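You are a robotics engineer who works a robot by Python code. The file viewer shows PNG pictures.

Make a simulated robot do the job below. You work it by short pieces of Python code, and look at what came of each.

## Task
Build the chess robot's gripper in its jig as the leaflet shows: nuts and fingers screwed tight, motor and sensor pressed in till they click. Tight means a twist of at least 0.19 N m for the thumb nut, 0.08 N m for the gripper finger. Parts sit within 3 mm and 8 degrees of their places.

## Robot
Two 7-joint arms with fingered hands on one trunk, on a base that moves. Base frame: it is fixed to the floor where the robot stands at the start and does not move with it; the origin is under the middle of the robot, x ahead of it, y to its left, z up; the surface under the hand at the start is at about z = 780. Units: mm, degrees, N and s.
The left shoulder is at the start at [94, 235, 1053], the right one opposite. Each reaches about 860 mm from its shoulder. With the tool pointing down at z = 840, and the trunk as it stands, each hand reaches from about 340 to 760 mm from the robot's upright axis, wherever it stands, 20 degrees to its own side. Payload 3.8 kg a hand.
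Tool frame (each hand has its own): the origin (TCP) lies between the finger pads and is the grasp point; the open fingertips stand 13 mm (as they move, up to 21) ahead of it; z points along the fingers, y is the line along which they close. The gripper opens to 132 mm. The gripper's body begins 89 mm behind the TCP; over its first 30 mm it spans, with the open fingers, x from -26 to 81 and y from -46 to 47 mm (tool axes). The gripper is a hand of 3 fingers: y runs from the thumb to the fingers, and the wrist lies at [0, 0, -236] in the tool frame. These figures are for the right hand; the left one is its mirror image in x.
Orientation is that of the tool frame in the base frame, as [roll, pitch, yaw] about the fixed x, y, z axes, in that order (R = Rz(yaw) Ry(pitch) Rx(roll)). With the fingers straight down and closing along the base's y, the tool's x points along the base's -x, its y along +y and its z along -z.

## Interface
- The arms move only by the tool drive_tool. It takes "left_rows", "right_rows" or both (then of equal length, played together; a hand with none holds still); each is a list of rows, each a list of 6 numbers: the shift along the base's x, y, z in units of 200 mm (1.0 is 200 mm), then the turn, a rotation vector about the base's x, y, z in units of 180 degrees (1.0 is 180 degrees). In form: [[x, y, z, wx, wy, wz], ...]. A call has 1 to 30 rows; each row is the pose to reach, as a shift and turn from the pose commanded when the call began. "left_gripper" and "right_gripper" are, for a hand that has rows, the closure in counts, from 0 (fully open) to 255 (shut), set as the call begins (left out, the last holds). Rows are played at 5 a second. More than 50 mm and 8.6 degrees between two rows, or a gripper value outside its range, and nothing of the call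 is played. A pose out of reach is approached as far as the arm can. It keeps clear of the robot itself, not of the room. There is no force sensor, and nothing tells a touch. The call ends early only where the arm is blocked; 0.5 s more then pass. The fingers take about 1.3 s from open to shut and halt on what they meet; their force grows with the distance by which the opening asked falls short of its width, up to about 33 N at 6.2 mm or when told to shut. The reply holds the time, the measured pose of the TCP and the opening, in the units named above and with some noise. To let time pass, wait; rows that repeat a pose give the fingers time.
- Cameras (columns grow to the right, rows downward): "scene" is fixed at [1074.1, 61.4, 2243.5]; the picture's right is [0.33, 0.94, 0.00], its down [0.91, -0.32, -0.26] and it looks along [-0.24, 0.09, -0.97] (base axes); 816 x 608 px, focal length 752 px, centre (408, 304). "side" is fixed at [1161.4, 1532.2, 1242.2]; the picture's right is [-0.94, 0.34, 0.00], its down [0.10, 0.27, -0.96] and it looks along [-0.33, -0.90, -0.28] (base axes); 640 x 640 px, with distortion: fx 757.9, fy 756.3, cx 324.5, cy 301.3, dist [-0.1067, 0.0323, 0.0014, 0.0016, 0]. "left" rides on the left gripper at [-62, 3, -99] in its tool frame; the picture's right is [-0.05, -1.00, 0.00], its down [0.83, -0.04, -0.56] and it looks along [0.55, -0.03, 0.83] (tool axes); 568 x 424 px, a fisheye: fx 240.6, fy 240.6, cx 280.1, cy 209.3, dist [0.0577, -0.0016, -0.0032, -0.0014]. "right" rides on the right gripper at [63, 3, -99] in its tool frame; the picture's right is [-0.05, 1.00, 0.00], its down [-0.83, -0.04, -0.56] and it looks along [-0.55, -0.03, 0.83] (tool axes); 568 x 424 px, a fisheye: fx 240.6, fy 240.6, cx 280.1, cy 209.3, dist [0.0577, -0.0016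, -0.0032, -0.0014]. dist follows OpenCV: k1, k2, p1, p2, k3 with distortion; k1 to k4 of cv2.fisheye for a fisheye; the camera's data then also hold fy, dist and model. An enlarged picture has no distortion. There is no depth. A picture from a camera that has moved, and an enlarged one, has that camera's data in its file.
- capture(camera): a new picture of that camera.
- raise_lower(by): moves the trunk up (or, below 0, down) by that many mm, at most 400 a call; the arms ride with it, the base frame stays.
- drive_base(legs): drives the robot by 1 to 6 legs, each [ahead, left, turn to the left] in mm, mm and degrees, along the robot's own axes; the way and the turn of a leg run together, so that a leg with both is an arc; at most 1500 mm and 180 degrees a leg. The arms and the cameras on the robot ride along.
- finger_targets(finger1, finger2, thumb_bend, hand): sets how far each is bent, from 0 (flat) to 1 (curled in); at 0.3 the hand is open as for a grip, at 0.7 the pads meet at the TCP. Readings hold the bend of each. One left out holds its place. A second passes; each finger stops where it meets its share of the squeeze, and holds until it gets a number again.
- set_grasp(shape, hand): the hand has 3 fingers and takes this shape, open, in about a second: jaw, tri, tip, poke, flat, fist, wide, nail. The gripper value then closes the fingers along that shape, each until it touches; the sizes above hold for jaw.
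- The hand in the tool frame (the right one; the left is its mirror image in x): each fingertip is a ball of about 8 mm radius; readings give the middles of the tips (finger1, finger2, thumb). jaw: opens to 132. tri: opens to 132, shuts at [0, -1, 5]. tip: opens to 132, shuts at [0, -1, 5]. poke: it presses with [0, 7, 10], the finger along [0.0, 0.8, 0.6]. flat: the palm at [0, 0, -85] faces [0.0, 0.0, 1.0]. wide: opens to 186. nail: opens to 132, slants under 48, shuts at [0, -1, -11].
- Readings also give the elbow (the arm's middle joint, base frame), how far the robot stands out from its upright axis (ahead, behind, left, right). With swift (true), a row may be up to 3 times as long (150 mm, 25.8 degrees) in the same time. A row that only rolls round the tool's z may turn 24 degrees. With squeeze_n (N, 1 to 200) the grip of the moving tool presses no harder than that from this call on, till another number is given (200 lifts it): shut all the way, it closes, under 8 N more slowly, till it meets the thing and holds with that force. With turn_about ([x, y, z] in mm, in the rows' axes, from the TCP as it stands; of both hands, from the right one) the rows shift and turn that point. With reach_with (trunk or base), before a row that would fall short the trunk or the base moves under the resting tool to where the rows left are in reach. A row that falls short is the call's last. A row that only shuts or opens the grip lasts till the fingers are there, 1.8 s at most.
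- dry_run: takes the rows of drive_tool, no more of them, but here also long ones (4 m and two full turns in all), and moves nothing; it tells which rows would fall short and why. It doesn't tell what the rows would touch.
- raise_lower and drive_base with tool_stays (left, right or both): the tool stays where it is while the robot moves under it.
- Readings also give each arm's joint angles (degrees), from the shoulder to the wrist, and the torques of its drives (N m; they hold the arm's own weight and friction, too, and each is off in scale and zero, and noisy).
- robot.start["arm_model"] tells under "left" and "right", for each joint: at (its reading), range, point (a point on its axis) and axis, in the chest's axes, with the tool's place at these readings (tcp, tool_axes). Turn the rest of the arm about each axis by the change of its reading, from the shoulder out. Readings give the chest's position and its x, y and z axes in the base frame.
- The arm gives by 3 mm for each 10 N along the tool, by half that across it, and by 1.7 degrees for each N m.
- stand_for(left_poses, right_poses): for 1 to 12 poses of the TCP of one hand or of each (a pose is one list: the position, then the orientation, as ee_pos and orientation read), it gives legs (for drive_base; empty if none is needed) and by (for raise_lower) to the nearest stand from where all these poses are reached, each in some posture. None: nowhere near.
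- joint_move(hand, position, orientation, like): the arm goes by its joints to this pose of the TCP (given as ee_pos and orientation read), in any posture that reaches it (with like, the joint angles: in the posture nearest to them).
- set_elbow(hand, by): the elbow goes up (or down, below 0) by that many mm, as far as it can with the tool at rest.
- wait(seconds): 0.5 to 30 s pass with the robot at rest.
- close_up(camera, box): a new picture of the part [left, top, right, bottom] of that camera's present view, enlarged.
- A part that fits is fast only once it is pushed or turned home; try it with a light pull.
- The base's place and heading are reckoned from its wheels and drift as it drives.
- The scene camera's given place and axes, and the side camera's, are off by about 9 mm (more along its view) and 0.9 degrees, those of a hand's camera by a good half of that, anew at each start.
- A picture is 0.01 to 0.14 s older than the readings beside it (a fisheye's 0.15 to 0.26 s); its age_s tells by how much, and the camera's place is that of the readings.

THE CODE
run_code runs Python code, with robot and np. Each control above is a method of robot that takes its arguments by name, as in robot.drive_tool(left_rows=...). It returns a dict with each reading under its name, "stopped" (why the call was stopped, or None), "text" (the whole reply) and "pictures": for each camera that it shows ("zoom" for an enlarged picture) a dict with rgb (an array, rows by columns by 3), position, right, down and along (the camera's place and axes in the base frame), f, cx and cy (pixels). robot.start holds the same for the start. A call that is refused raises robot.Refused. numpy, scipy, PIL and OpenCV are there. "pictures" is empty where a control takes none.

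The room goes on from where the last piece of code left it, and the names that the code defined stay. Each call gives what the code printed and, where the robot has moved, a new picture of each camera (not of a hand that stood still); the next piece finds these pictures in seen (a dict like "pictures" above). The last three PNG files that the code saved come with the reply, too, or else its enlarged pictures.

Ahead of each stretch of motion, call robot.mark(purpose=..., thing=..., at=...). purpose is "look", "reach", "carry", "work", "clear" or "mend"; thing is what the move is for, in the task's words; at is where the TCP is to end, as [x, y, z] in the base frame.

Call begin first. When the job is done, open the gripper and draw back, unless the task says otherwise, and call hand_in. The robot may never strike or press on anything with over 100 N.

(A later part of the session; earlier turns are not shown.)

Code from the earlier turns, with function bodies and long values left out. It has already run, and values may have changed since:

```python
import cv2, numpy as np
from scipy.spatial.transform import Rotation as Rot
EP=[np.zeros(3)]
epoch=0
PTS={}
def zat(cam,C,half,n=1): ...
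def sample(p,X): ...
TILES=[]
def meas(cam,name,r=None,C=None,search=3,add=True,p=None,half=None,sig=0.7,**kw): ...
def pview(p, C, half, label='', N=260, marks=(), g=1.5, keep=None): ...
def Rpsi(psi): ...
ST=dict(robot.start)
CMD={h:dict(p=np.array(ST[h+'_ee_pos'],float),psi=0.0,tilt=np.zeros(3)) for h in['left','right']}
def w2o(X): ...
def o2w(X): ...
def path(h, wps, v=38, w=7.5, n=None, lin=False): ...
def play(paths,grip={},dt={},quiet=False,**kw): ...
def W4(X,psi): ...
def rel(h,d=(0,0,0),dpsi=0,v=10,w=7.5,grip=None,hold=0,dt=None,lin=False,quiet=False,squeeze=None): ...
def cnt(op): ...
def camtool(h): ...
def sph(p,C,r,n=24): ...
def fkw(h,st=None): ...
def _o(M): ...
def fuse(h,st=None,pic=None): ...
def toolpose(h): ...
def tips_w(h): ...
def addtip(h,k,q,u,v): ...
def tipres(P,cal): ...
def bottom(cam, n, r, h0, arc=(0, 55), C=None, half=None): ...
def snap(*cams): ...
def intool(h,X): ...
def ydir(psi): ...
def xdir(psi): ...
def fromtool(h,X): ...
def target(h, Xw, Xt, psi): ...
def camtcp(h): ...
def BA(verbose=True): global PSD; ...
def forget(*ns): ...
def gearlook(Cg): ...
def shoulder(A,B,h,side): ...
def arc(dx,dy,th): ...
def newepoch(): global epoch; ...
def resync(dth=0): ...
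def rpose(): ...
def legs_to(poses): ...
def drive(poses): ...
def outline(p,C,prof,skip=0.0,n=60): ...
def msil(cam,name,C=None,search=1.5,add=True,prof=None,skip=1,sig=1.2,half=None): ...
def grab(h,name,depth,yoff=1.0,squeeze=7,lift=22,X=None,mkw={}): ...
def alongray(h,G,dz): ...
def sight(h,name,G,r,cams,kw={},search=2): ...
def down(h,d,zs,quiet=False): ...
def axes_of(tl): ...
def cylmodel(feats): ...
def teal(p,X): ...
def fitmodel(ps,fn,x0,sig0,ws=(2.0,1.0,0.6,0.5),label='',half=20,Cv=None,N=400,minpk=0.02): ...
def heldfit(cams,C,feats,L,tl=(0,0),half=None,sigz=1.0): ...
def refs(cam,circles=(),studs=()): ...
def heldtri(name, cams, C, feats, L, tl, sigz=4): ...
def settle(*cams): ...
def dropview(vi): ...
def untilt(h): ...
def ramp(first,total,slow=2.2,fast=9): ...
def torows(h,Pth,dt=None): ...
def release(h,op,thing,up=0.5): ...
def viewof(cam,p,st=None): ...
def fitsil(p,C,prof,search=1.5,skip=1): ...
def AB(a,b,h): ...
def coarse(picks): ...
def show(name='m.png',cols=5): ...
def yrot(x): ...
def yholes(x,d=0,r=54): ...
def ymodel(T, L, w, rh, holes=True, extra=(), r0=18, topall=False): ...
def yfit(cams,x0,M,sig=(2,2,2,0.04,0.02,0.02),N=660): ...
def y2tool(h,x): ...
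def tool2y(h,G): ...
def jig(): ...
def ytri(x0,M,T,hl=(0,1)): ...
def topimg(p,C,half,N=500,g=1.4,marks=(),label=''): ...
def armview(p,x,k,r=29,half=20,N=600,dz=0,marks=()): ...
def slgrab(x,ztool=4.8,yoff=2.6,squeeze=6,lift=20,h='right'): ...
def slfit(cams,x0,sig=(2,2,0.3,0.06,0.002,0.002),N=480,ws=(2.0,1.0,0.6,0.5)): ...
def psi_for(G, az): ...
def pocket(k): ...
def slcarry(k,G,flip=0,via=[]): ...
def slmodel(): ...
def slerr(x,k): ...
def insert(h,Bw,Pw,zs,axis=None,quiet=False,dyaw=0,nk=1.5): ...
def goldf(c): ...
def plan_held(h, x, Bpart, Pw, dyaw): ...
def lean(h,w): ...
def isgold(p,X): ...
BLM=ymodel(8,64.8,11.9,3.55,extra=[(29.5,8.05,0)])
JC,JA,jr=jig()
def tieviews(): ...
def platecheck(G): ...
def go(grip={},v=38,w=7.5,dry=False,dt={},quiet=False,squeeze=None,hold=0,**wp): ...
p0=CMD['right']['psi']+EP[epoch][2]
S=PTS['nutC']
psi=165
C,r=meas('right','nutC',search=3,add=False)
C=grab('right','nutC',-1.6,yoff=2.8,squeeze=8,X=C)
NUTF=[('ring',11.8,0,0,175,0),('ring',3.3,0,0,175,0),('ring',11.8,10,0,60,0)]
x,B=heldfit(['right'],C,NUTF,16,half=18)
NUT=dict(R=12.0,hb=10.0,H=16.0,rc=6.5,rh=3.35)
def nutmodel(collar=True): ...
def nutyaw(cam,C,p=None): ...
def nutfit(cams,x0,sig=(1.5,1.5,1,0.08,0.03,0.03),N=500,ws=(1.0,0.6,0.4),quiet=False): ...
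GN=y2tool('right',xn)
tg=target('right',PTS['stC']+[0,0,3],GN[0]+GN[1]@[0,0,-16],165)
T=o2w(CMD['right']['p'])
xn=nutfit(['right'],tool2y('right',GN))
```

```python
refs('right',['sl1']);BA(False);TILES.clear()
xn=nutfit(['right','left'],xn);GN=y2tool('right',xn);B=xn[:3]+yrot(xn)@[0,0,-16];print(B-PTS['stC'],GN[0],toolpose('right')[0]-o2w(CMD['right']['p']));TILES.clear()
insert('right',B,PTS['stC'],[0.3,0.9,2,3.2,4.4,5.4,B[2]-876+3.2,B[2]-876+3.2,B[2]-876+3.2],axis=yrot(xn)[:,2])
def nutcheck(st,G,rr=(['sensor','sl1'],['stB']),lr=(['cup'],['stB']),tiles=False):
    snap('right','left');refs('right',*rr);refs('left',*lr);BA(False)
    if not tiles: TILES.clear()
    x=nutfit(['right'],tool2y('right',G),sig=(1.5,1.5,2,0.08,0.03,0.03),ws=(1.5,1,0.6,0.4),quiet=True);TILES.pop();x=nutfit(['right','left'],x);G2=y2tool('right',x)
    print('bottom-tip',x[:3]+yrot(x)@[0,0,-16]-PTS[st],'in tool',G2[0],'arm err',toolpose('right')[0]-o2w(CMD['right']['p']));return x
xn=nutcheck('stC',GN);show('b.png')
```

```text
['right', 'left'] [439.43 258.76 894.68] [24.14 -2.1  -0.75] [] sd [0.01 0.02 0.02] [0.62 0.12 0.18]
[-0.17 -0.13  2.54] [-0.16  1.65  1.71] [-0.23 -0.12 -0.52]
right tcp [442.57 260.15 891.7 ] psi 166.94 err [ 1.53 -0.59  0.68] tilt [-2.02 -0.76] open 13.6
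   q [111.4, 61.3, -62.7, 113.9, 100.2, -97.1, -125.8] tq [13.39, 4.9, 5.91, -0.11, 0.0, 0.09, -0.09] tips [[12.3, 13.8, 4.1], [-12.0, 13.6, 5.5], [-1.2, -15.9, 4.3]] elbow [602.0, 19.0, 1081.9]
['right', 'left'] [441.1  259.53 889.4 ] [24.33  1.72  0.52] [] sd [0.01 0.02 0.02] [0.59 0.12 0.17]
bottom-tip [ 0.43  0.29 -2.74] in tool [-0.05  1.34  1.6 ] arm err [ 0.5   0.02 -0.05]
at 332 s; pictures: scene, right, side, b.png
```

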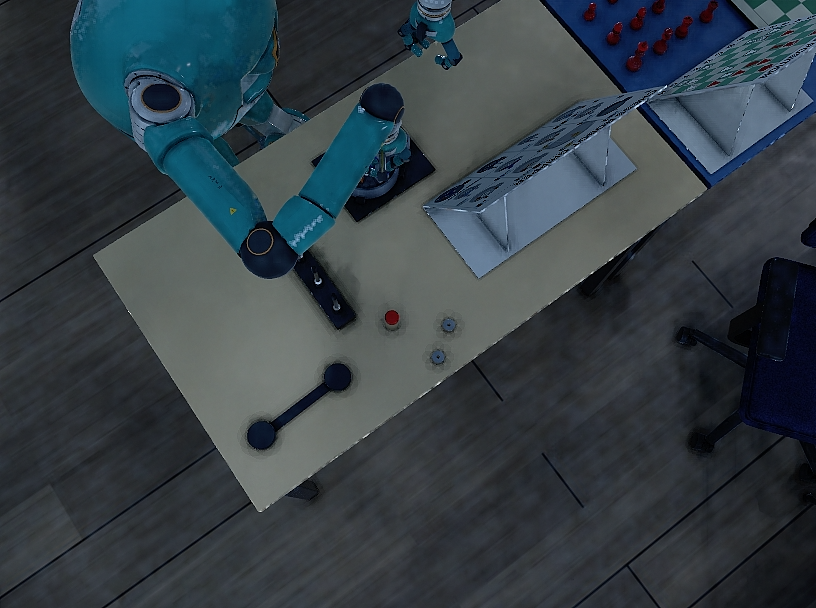

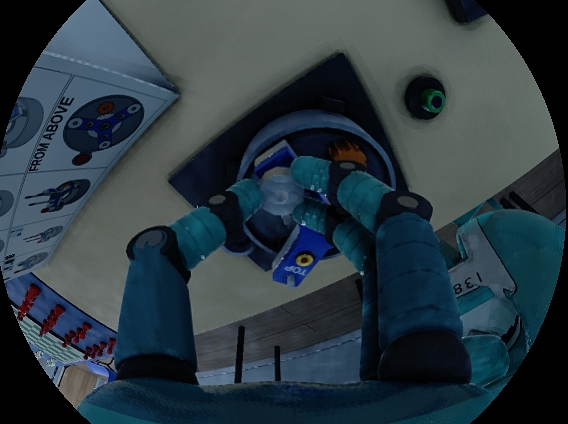

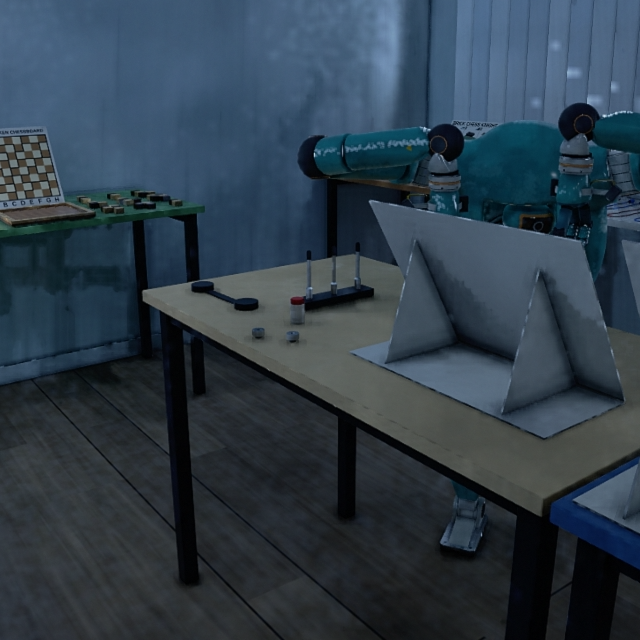

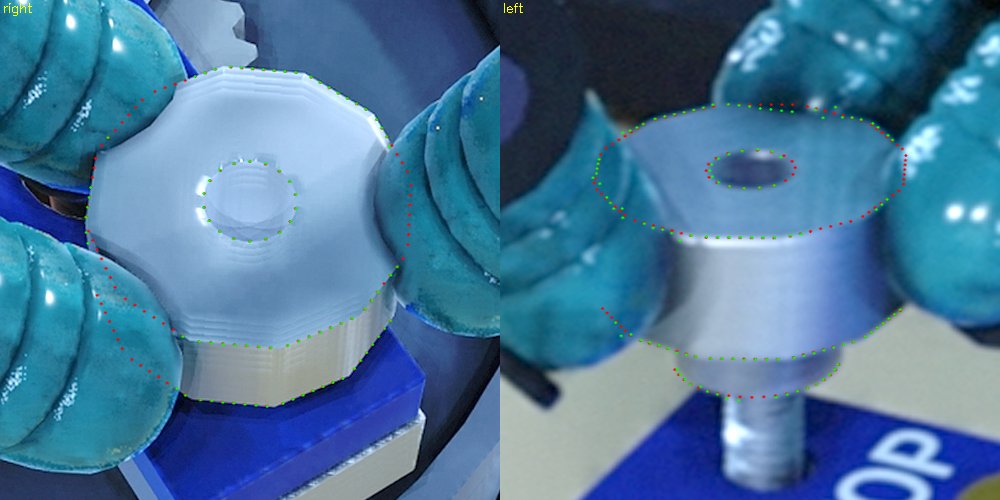

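```python
GN=y2tool('right',xn)
def onaxis(Pw,G,psi_w): 
    v=Rpsi(psi_w).apply([G[0],G[1],0]);return np.array([Pw[0]-v[0],Pw[1]-v[1]])
c=o2w(CMD['right']['p']);pw=CMD['right']['psi']+EP[epoch][2];xy_=onaxis(PTS['stC'],[-0.1,1.5],pw);print(c,xy_)
rows=np.array([[*w2o([*xy_,c[2]-z]),CMD['right']['psi']] for z in [0.3,1,1.8,2.6,3.3,3.5,3.5,3.5]])
play({'right':rows},dt=untilt('right'))
xn=nutcheck('stC',GN);show('b.png')
```

```text
[441.05 260.81 891.02] [440.67 260.52]
right tcp [440.79 261.23 887.5 ] psi 166.90 err [ 0.09  0.71 -0.02] tilt [0.12 0.07] open 13.6
   q [111.7, 61.0, -63.3, 115.8, 98.1, -97.2, -124.0] tq [13.98, 5.21, 6.14, -0.42, 0.13, -0.04, -0.18] tips [[12.3, 13.8, 4.1], [-12.0, 13.6, 5.5], [-1.2, -15.9, 4.3]] elbow [601.6, 19.8, 1081.3]
['right', 'left'] [440.36 259.08 886.04] [24.28 -0.59 -0.27] [] sd [0.02 0.02 0.02] [0.67 0.14 0.2 ]
bottom-tip [ 0.33  0.06 -6.12] in tool [-0.04  1.37  1.63] arm err [ 0.07 -0.14  0.15]
at 333 s; pictures: scene, right, side, b.png
```

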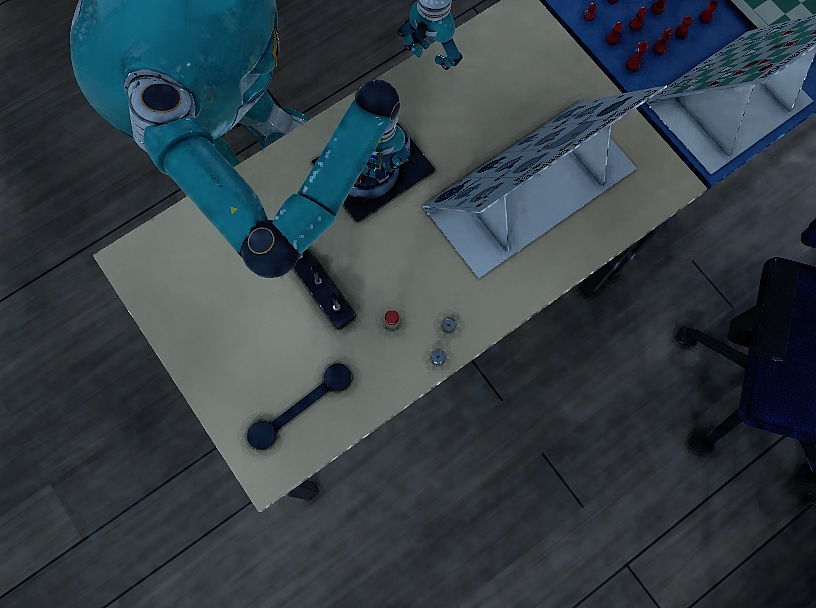

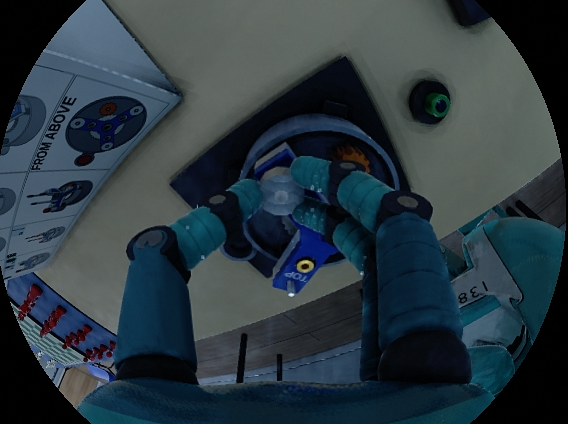

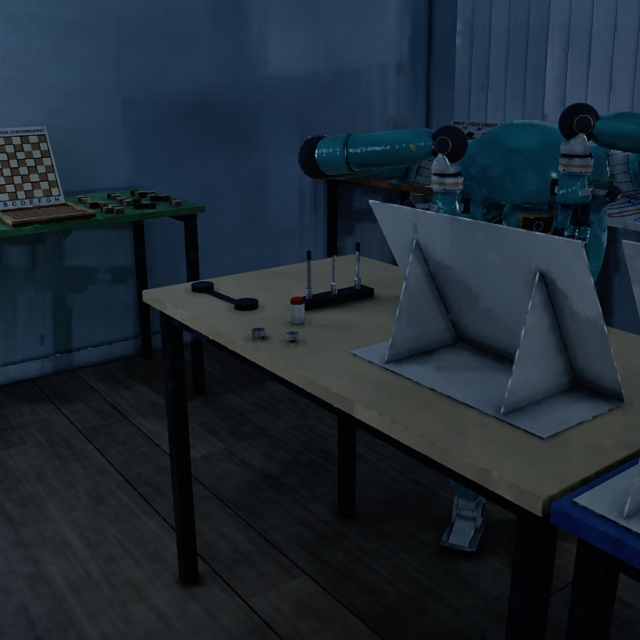

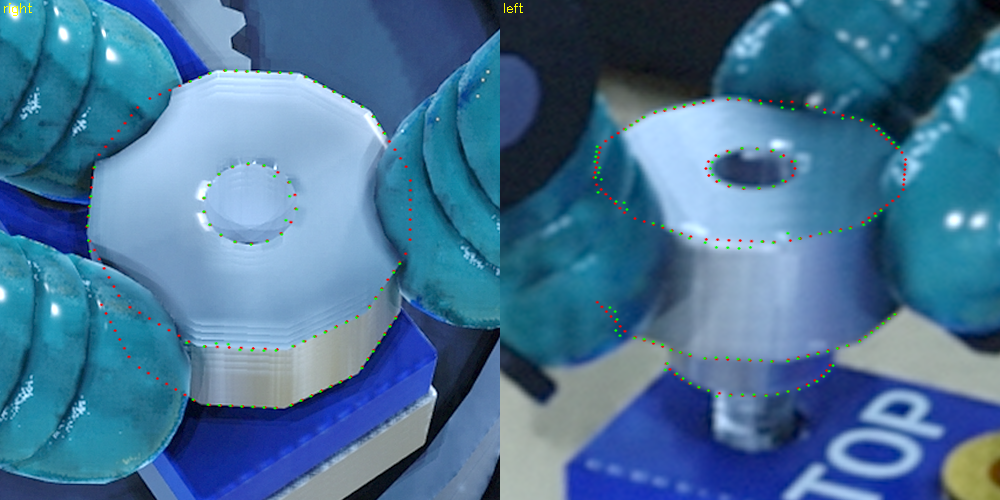

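```python
GN=y2tool('right',xn)
down('right',[-0.2,0],[0.8,1.8,2.8,3.8,4.5,4.5,4.5])
xn=nutcheck('stC',GN);show('b.png')
```

```text
right tcp [440.18 260.76 885.2 ] psi 166.80 err [-0.31  0.22  2.18] tilt [0.24 0.15] open 14.1
   q [111.4, 60.8, -63.4, 115.9, 97.6, -97.0, -123.8] tq [12.85, 2.6, 4.69, -0.23, 0.21, 0.31, -0.16] tips [[12.3, 13.8, 4.1], [-12.0, 13.6, 5.5], [-1.2, -15.9, 4.3]] elbow [601.7, 20.2, 1082.1]
['right', 'left'] [440.21 259.08 883.99] [24.56 -0.29  0.46] [] sd [0.02 0.02 0.02] [0.64 0.13 0.19]
bottom-tip [ 0.1  -0.15 -8.16] in tool [0.23 1.42 0.61] arm err [-0.13 -0.03  1.59]
at 335 s; pictures: scene, right, side, b.png
```

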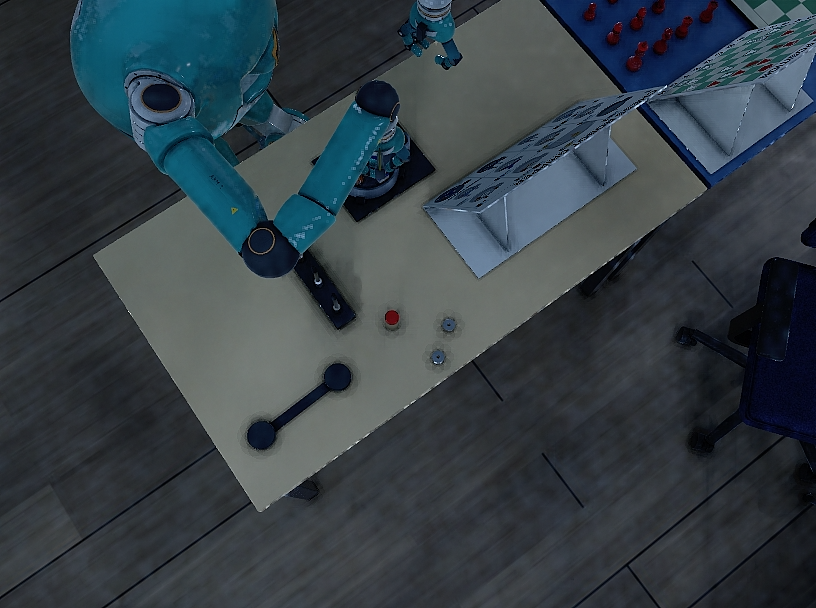

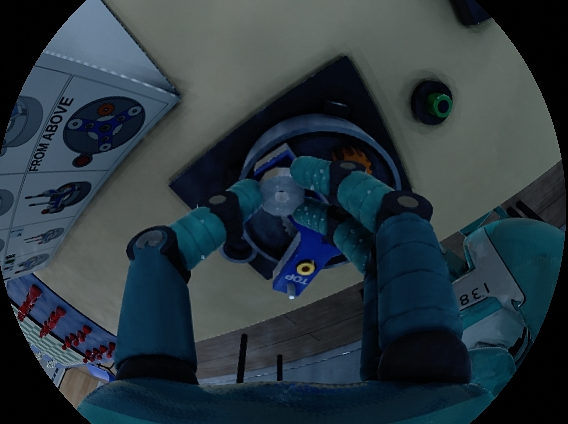

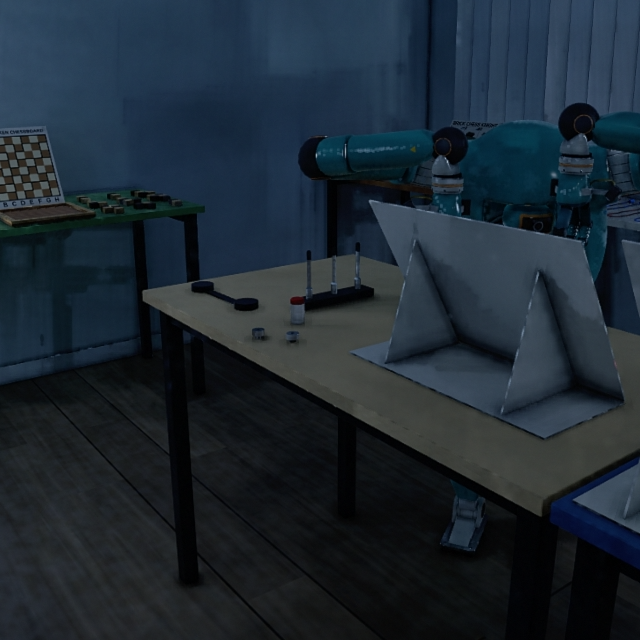

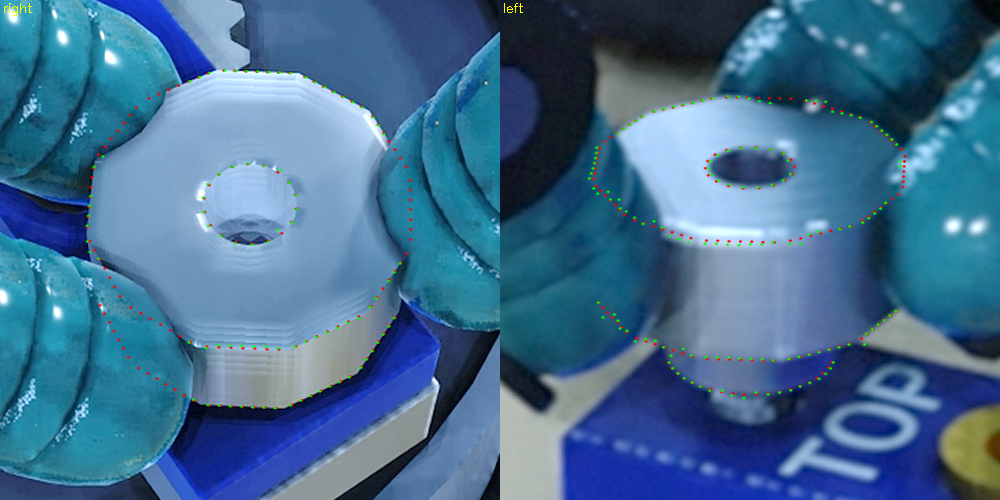

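```python
def turnrows(h,Pw,G,dpsi,dz=0,step=22.5,zfun=None,hold=0):
    c=o2w(CMD[h]['p']);pw=CMD[h]['psi']+EP[epoch][2];n=max(2,int(np.ceil(abs(dpsi)/step+1)))
    v=np.ones(n);v[0]=v[-1]=0.5;u=np.cumsum(v)/v.sum();e0=c[:2]-onaxis(Pw,G,pw)
    rows=[[*w2o([*(onaxis(Pw,G,pw+dpsi*a)+e0*max(0,1-3*a)),c[2]+(dz*a if zfun is None else zfun(a))]),CMD[h]['psi']+dpsi*a] for a in u]
    return np.array(rows+rows[-1:]*hold)
GA=np.array([0.1,1.42])
rows=turnrows('right',PTS['stC'],GA,-280,-0.6,hold=2);print(np.round(rows,1))
r=robot.dry_run(right_rows=torows('right',rows));print(r['text'][:500])
```

```text
[[ 422.9  256.2  883.   156.2]
 [ 423.3  255.9  882.9  134.7]
 [ 423.6  255.5  882.9  113.2]
 [ 423.8  255.   882.9   91.6]
 [ 423.7  254.4  882.8   70.1]
 [ 423.5  254.   882.8   48.5]
 [ 423.1  253.6  882.7   27. ]
 [ 422.6  253.4  882.7    5.5]
 [ 422.1  253.4  882.6  -16.1]
 [ 421.6  253.6  882.6  -37.6]
 [ 421.2  254.   882.5  -59.1]
 [ 421.   254.5  882.5  -80.7]
 [ 421.   255.   882.4 -102.2]
 [ 421.   255.3  882.4 -113. ]
 [ 421.   255.3  882.4 -113. ]
 [ 421.   255.3  882.4 -113. ]]
right hand would fall short: row 9, 10, 11, 12, 13, 14, 15, 16 (row 9: joint 7 at its end (1 is at the shoulder); short by 1.0 mm and 127.0 degrees; another posture of the arm reaches the last pose; with reach_with the robot looks for a place from which the rows are in reach)
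right fingertips at the last pose, as now bent (base frame): [[438.0, 261.0, 877.0], [429.0, 239.0, 877.0], [406.0, 261.0, 878.0]]
at 335 s; pictures: scene, side
```

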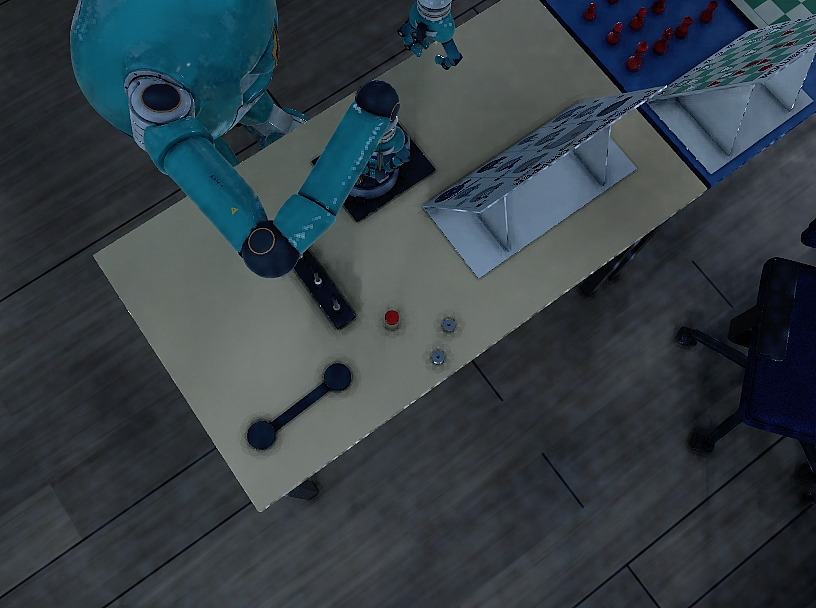

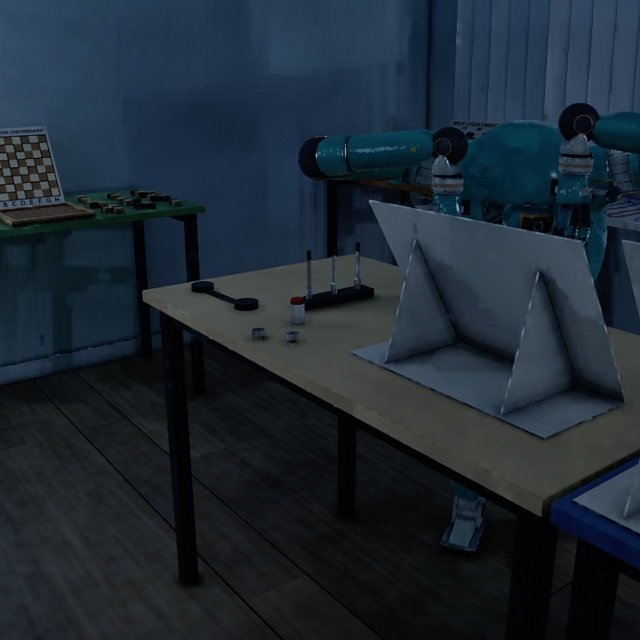

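```python
def torows(h,Pth,dt=None):
    c=CMD[h];rows=[]
    for i,q in enumerate(Pth):
        a=q[3]-c['psi'];v=np.array([0,0,np.radians(a)])
        if dt is not None:
            v=(Rot.from_rotvec(v)*Rot.from_rotvec(np.radians(dt)*min(1,(i+1)/min(len(Pth),6)))).as_rotvec();n=np.linalg.norm(v)
            if abs(a)>90 and v[2]*a<0: v=v/n*(n-2*np.pi)
        rows.append([float(x) for x in [*((q[:3]-c['p'])/200),*(v/np.pi)]])
    return rows
r=robot.dry_run(right_rows=torows('right',rows));print(r['text'][:500])
print(robot.start['arm_model']['right'][6] if isinstance(robot.start['arm_model']['right'],list) else robot.start['arm_model']['right'])
```

```text
every row is in reach
right fingertips at the last pose, as now bent (base frame): [[438.0, 261.0, 877.0], [429.0, 239.0, 877.0], [406.0, 261.0, 878.0]]
{'at': [128.38, 61.07, -44.89, 116.43, 125.24, -115.17, 6.94], 'range': [[-66.0, 170.0], [-23.0, 147.0], [-147.0, 147.0], [2.0, 144.0], [-164.0, 164.0], [-115.0, 115.0], [-172.0, 172.0]], 'point': [[20.0, -173.9, 0.0], [36.0, -233.1, 31.6], [90.6, -284.4, 92.8], [216.5, -382.1, 255.3], [201.9, -300.8, 311.2], [140.8, -119.0, 375.7], [167.5, -119.0, 327.7]], 'axis': [[0.0, -0.9553, 0.2955], [0.6209, -0.2316, -0.7489], [0.565, -0.5299, 0.6324], [-0.8231, -0.4145, 0.3882], [-0.302, 0.8984, 0.3188], [0.8677, 0.1206, 0.4823], [0.4859, 0.0001, -0.874]], 'slides': [False, False, False, False, False, False, False], 'tcp': [255.7, -119.0, 169.2], 'tool_axes': [[-0.874, 0.0002, -0.4859], [0.0001, 1.0, 0.0002], [0.4859, 0.0001, -0.874]]}
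at 335 s; pictures: scene, side
```

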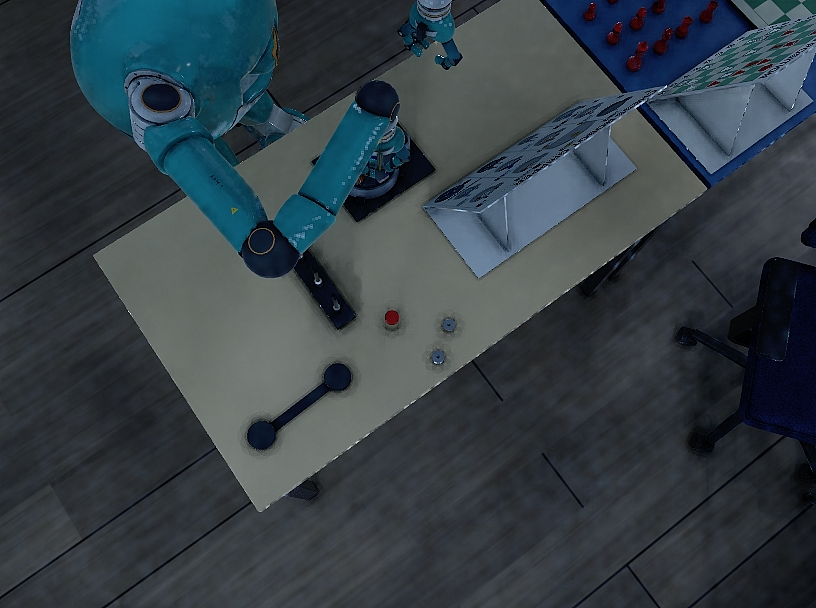

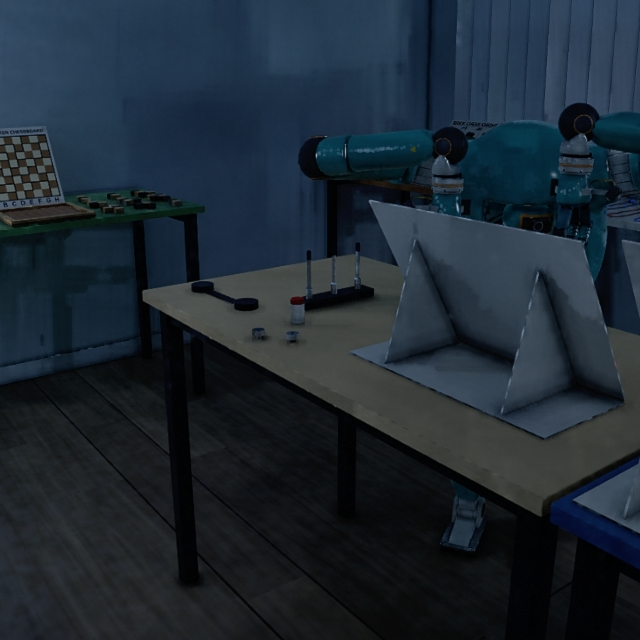

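```python
robot.mark(purpose='work',thing='thumb nut',at=[440,259,882])
GN=y2tool('right',xn)
play({'right':rows})
xn=nutcheck('stC',GN,rr=([],[]));show('b.png')
def yawin(G): return np.degrees(np.arctan2(G[1][1,0],G[1][0,0]))
print('yaw in tool',yawin(GN),yawin(y2tool('right',xn)))
```

```text
right tcp [438.78 260.53 884.4 ] psi -113.30 err [-0.11  0.91  1.98] tilt [0.3 0.2] open 13.7
   q [122.5, 63.8, -78.3, 116.6, 102.2, -87.0, 155.0] tq [11.96, 3.28, 3.95, 0.08, 0.54, -0.19, -0.09] tips [[12.3, 13.8, 4.1], [-12.0, 13.6, 5.5], [-1.2, -15.9, 4.3]] elbow [594.0, 11.2, 1130.4]
['right', 'left'] [440.64 259.61 883.36] [104.86   1.09  -0.35] [] sd [0.03 0.03 0.04] [0.92 0.23 0.2 ]
bottom-tip [ 0.15  0.6  -8.79] in tool [ 0.54  1.92 -0.04] arm err [-0.18  0.32  0.89]
yaw in tool -39.708757245023385 -40.098019658109656
at 338 s; pictures: scene, right, side, b.png
```

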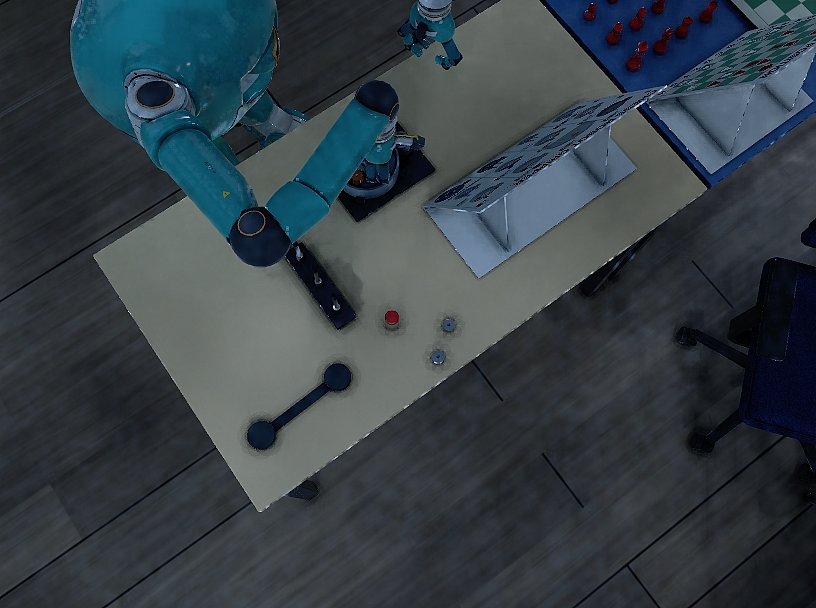

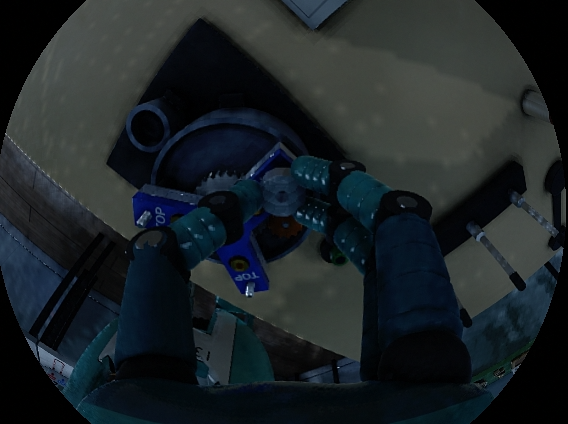

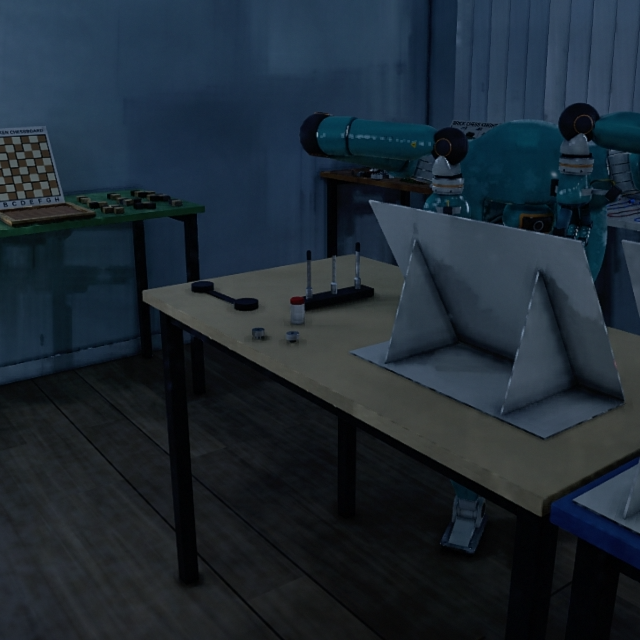

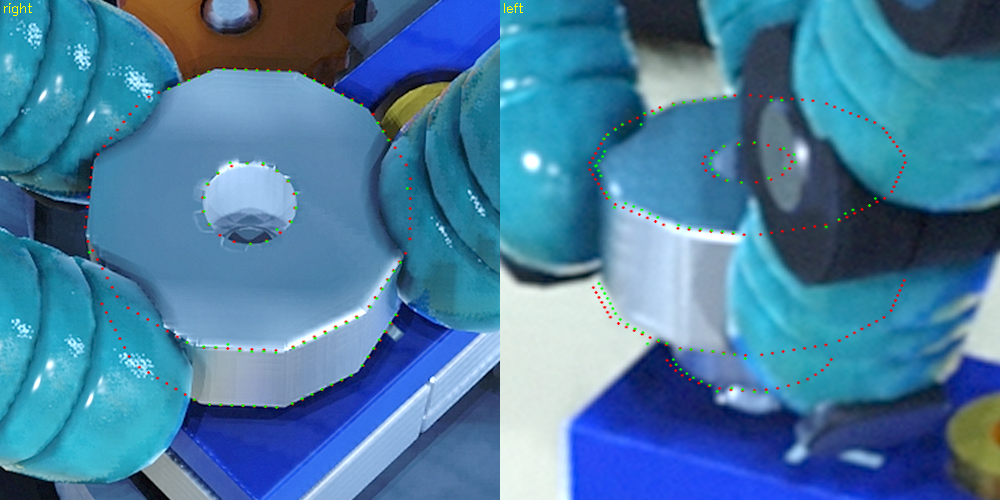

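```python
def psiw(h): return CMD[h]['psi']+EP[epoch][2]
def backturn(h,Pw,G,psi_to,ztcp,op,hold=0):
    c=o2w(CMD[h]['p']);rows=turnrows(h,Pw,G,psi_to-psiw(h),0,step=23.5,hold=hold);rows[:,2]=ztcp
    first=np.array([[*CMD[h]['p'][:2],ztcp,CMD[h]['psi']]]);rows=np.vstack([first,rows])
    t=robot.dry_run(**{h+'_rows':torows(h,rows)})['text']
    if 'every row' not in t: print(t[:300]);raise RuntimeError('dry')
    play({h:rows},{h:cnt(op)},quiet=True)
def stroke(h,Pw,G,dpsi,squeeze,pitch=1.0,hold=0,step=23.5,close=True):
    rows=turnrows(h,Pw,G,dpsi,dpsi/360*pitch,step=step,hold=hold)
    if close: rows=np.vstack([[[*CMD[h]['p'],CMD[h]['psi']]],rows])
    t=robot.dry_run(**{h+'_rows':torows(h,rows)})['text']
    if 'every row' not in t: print(t[:300]);raise RuntimeError('dry')
    t0=ST['time_s'];play({h:rows},{h:255} if close else {},quiet=True,squeeze_n=squeeze)
    print('t %.1f psi %.0f j7 %.1f tq7 %.2f open %.1f'%(ST['time_s']-t0,psiw(h),ST[h+'_joint angles'][6],ST[h+'_joint torques'][6],ST[h+'_opening']),'err',np.array(ST[h+'_ee_pos'])-CMD[h]['p'])
GA=np.array([0.1,1.6]);P=PTS['stC'].copy()
backturn('right',P,GA,200,883.25+1.3,30,hold=1);print(ST['right_joint angles'])
snap('right','left');refs('left',['cup'],['stB']);BA(False);TILES.clear()
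xa=nutfit(['left'],[*P[:2],883.3,nutyaw('right',[*P[:2],883.3]),0,0],sig=(0.2,0.2,1,0.08,0.003,0.003));xa=nutfit(['right'],xa,sig=(1,1,1,0.08,0.003,0.003));print(intool('right',xa[:3]))
stroke('right',P,GA,-320,9,hold=2)
snap('right','left');refs('left',['cup'],['stB']);BA(False);TILES[-2:]=[]
xb=nutfit(['left'],[*P[:2],882.4,nutyaw('right',[*P[:2],882.4]),0,0],sig=(0.2,0.2,1,0.08,0.003,0.003));xb=nutfit(['right'],xb,sig=(1,1,1,0.08,0.003,0.003));print(intool('right',xb[:3]))
show('a.png',4)
```

```text
[110.2, 60.3, -62.1, 115.9, 97.3, -97.9, -158.6]
['left'] [440.14 259.11 883.14] [15.12  0.05  0.36] [] sd [0.13 0.15 0.11] [1.51 0.14 0.23]
['right'] [440.85 259.68 883.56] [19.05  0.14  0.16] [] sd [0.05 0.02 0.09] [0.54 0.13 0.2 ]
[1.13 0.94 0.07]
t 4.8 psi -120 j7 159.5 tq7 -0.08 open 12.3 err [ 0.3  -0.79  0.14]
['left'] [440.03 259.01 882.5 ] [28.05  0.09 -0.47] [] sd [0.19 0.18 0.14] [1.65 0.19 0.29]
['right'] [440.49 259.29 883.22] [27.13  0.08  0.07] [] sd [0.05 0.06 0.13] [0.72 0.16 0.19]
[0.57 1.52 0.2 ]
at 346 s; pictures: scene, right, side, a.png
```

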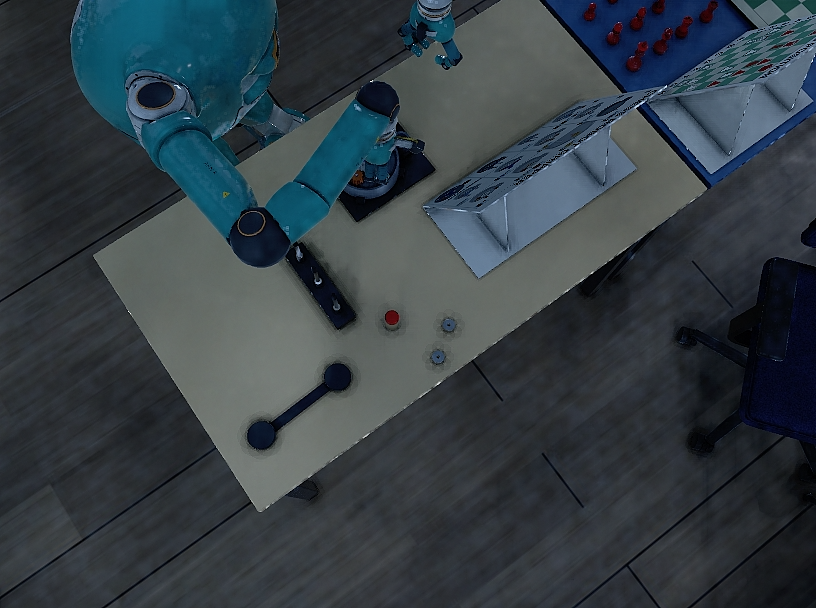

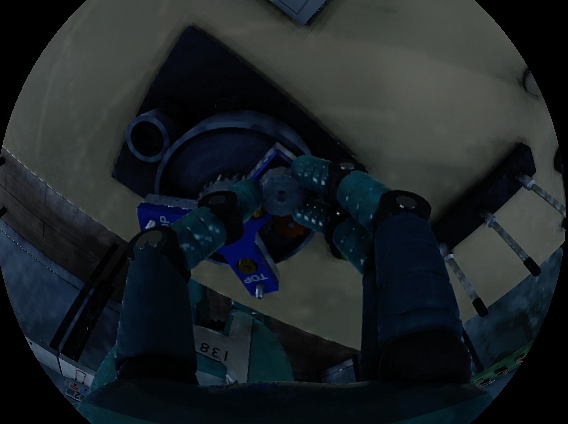

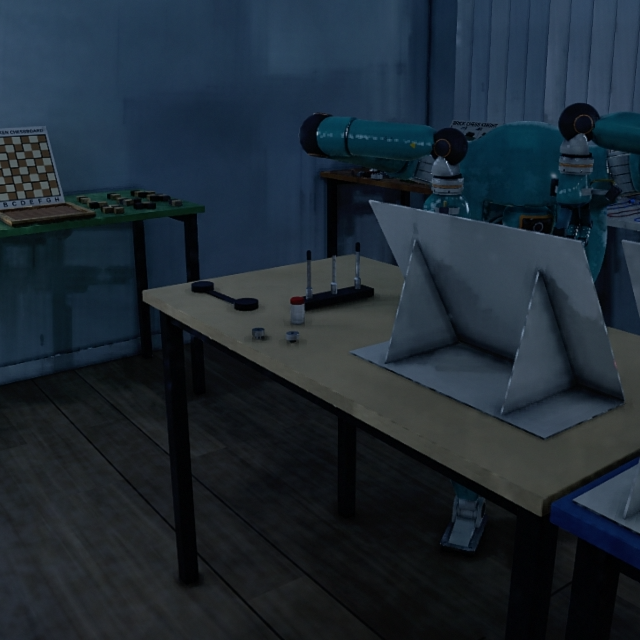

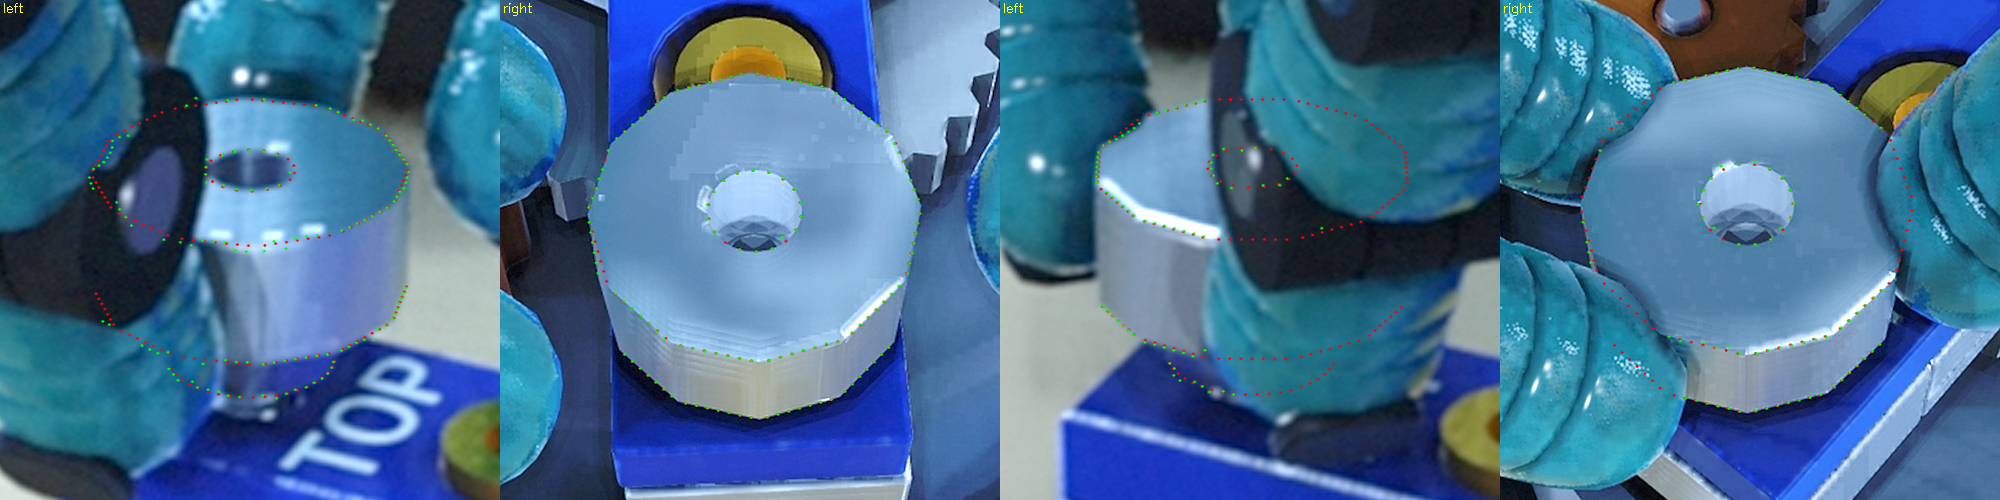

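```python
def nutz(P,z,cams=('left',)):
    snap('right','left');n0=len(TILES);refs('left',['cup'],[s for s in ['stB'] if s in FREEST]);BA(False);del TILES[n0:]
    yw=nutyaw('right',[*P[:2],z]);xa=nutfit(['left'],[*P[:2],z,yw,0,0],sig=(0.15,0.15,1,0.03,0.003,0.003),N=400,quiet=True)
    xr=nutfit(['right'],[*xa[:3],yw,0,0],sig=(1,1,1,0.08,0.003,0.003),N=400,quiet=True)
    print('top z %.2f'%xa[2],'yaw %.1f'%(np.degrees(xr[3])%30),'hand-nut yaw %.1f'%((np.degrees(xr[3])-psi_true('right'))%30),'in tool',intool('right',xr[:3]));return xa[2]
def psi_true(h):
    t,R=toolpose(h);return np.degrees(np.arctan2(R[1,1],R[0,1]))-90
FREEST=['stA','stB']
backturn('right',P,GA,203,882.4+1.6,30)
stroke('right',P,GA,-324,9)
backturn('right',P,GA,203,881.5+1.8,30,hold=1)
z=nutz(P,881.5)
stroke('right',P,GA,-324,9,hold=2)
z=nutz(P,z-0.85)
show('a.png',4)
```

```text
t 4.8 psi -121 j7 161.0 tq7 -0.04 open 13.8 err [ 0.49 -0.12  0.2 ]
top z 881.37 yaw 11.5 hand-nut yaw 18.7 in tool [0.85 1.7  1.9 ]
t 4.5 psi -121 j7 160.8 tq7 -0.11 open 15.4 err [-0.8  -0.12 -0.9 ]
top z 880.55 yaw 19.0 hand-nut yaw 20.2 in tool [1.03 2.52 0.71]
at 365 s; pictures: scene, right, side, a.png
```

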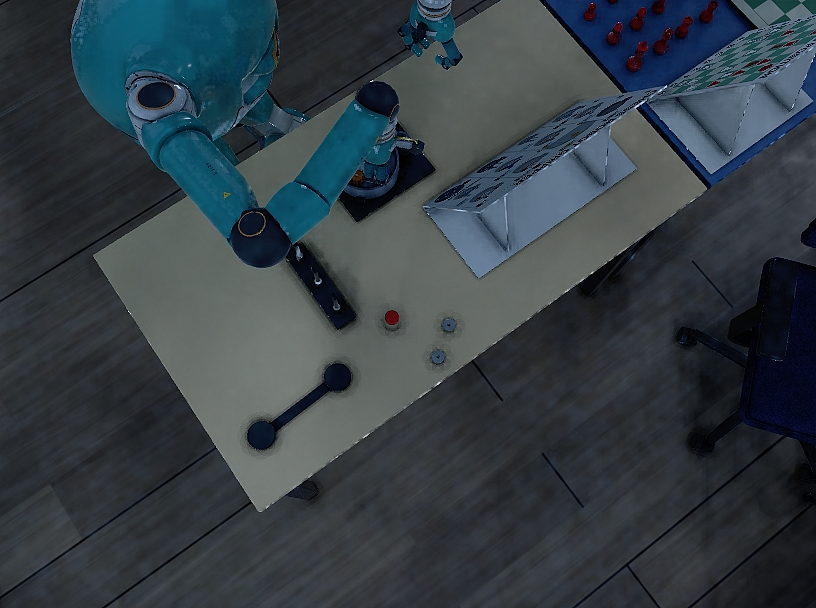

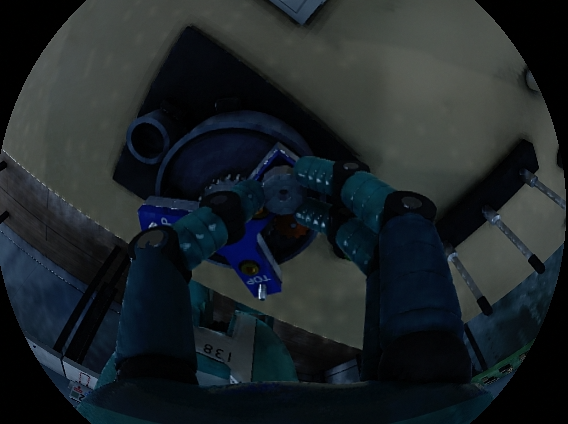

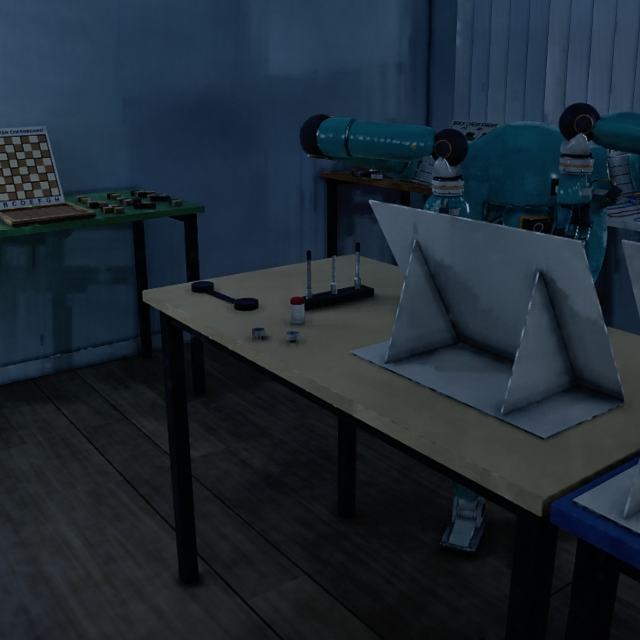

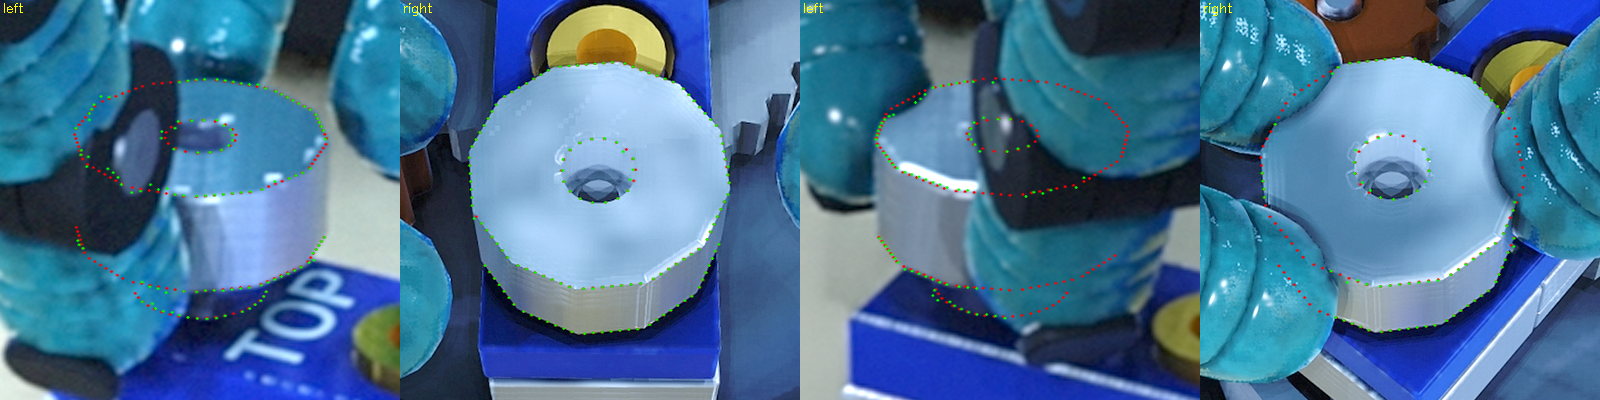

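```python
backturn('right',P,GA,203,880.55+1.9,30,hold=1)
z=nutz(P,880.55);print('tq7 free',ST['right_joint torques'][6])
stroke('right',P,GA,-165,15,hold=2)
z=nutz(P,z-0.45)
show('a.png',4)
```

```text
top z 880.70 yaw 19.3 hand-nut yaw 26.2 in tool [1.77 1.03 0.93]
tq7 free -0.16
t 3.6 psi 38 j7 2.6 tq7 -0.21 open 14.7 err [ 1.05 -0.57 -0.49]
top z 880.54 yaw 25.6 hand-nut yaw 17.9 in tool [1.47 1.93 0.27]
at 373 s; pictures: scene, right, side, a.png
```

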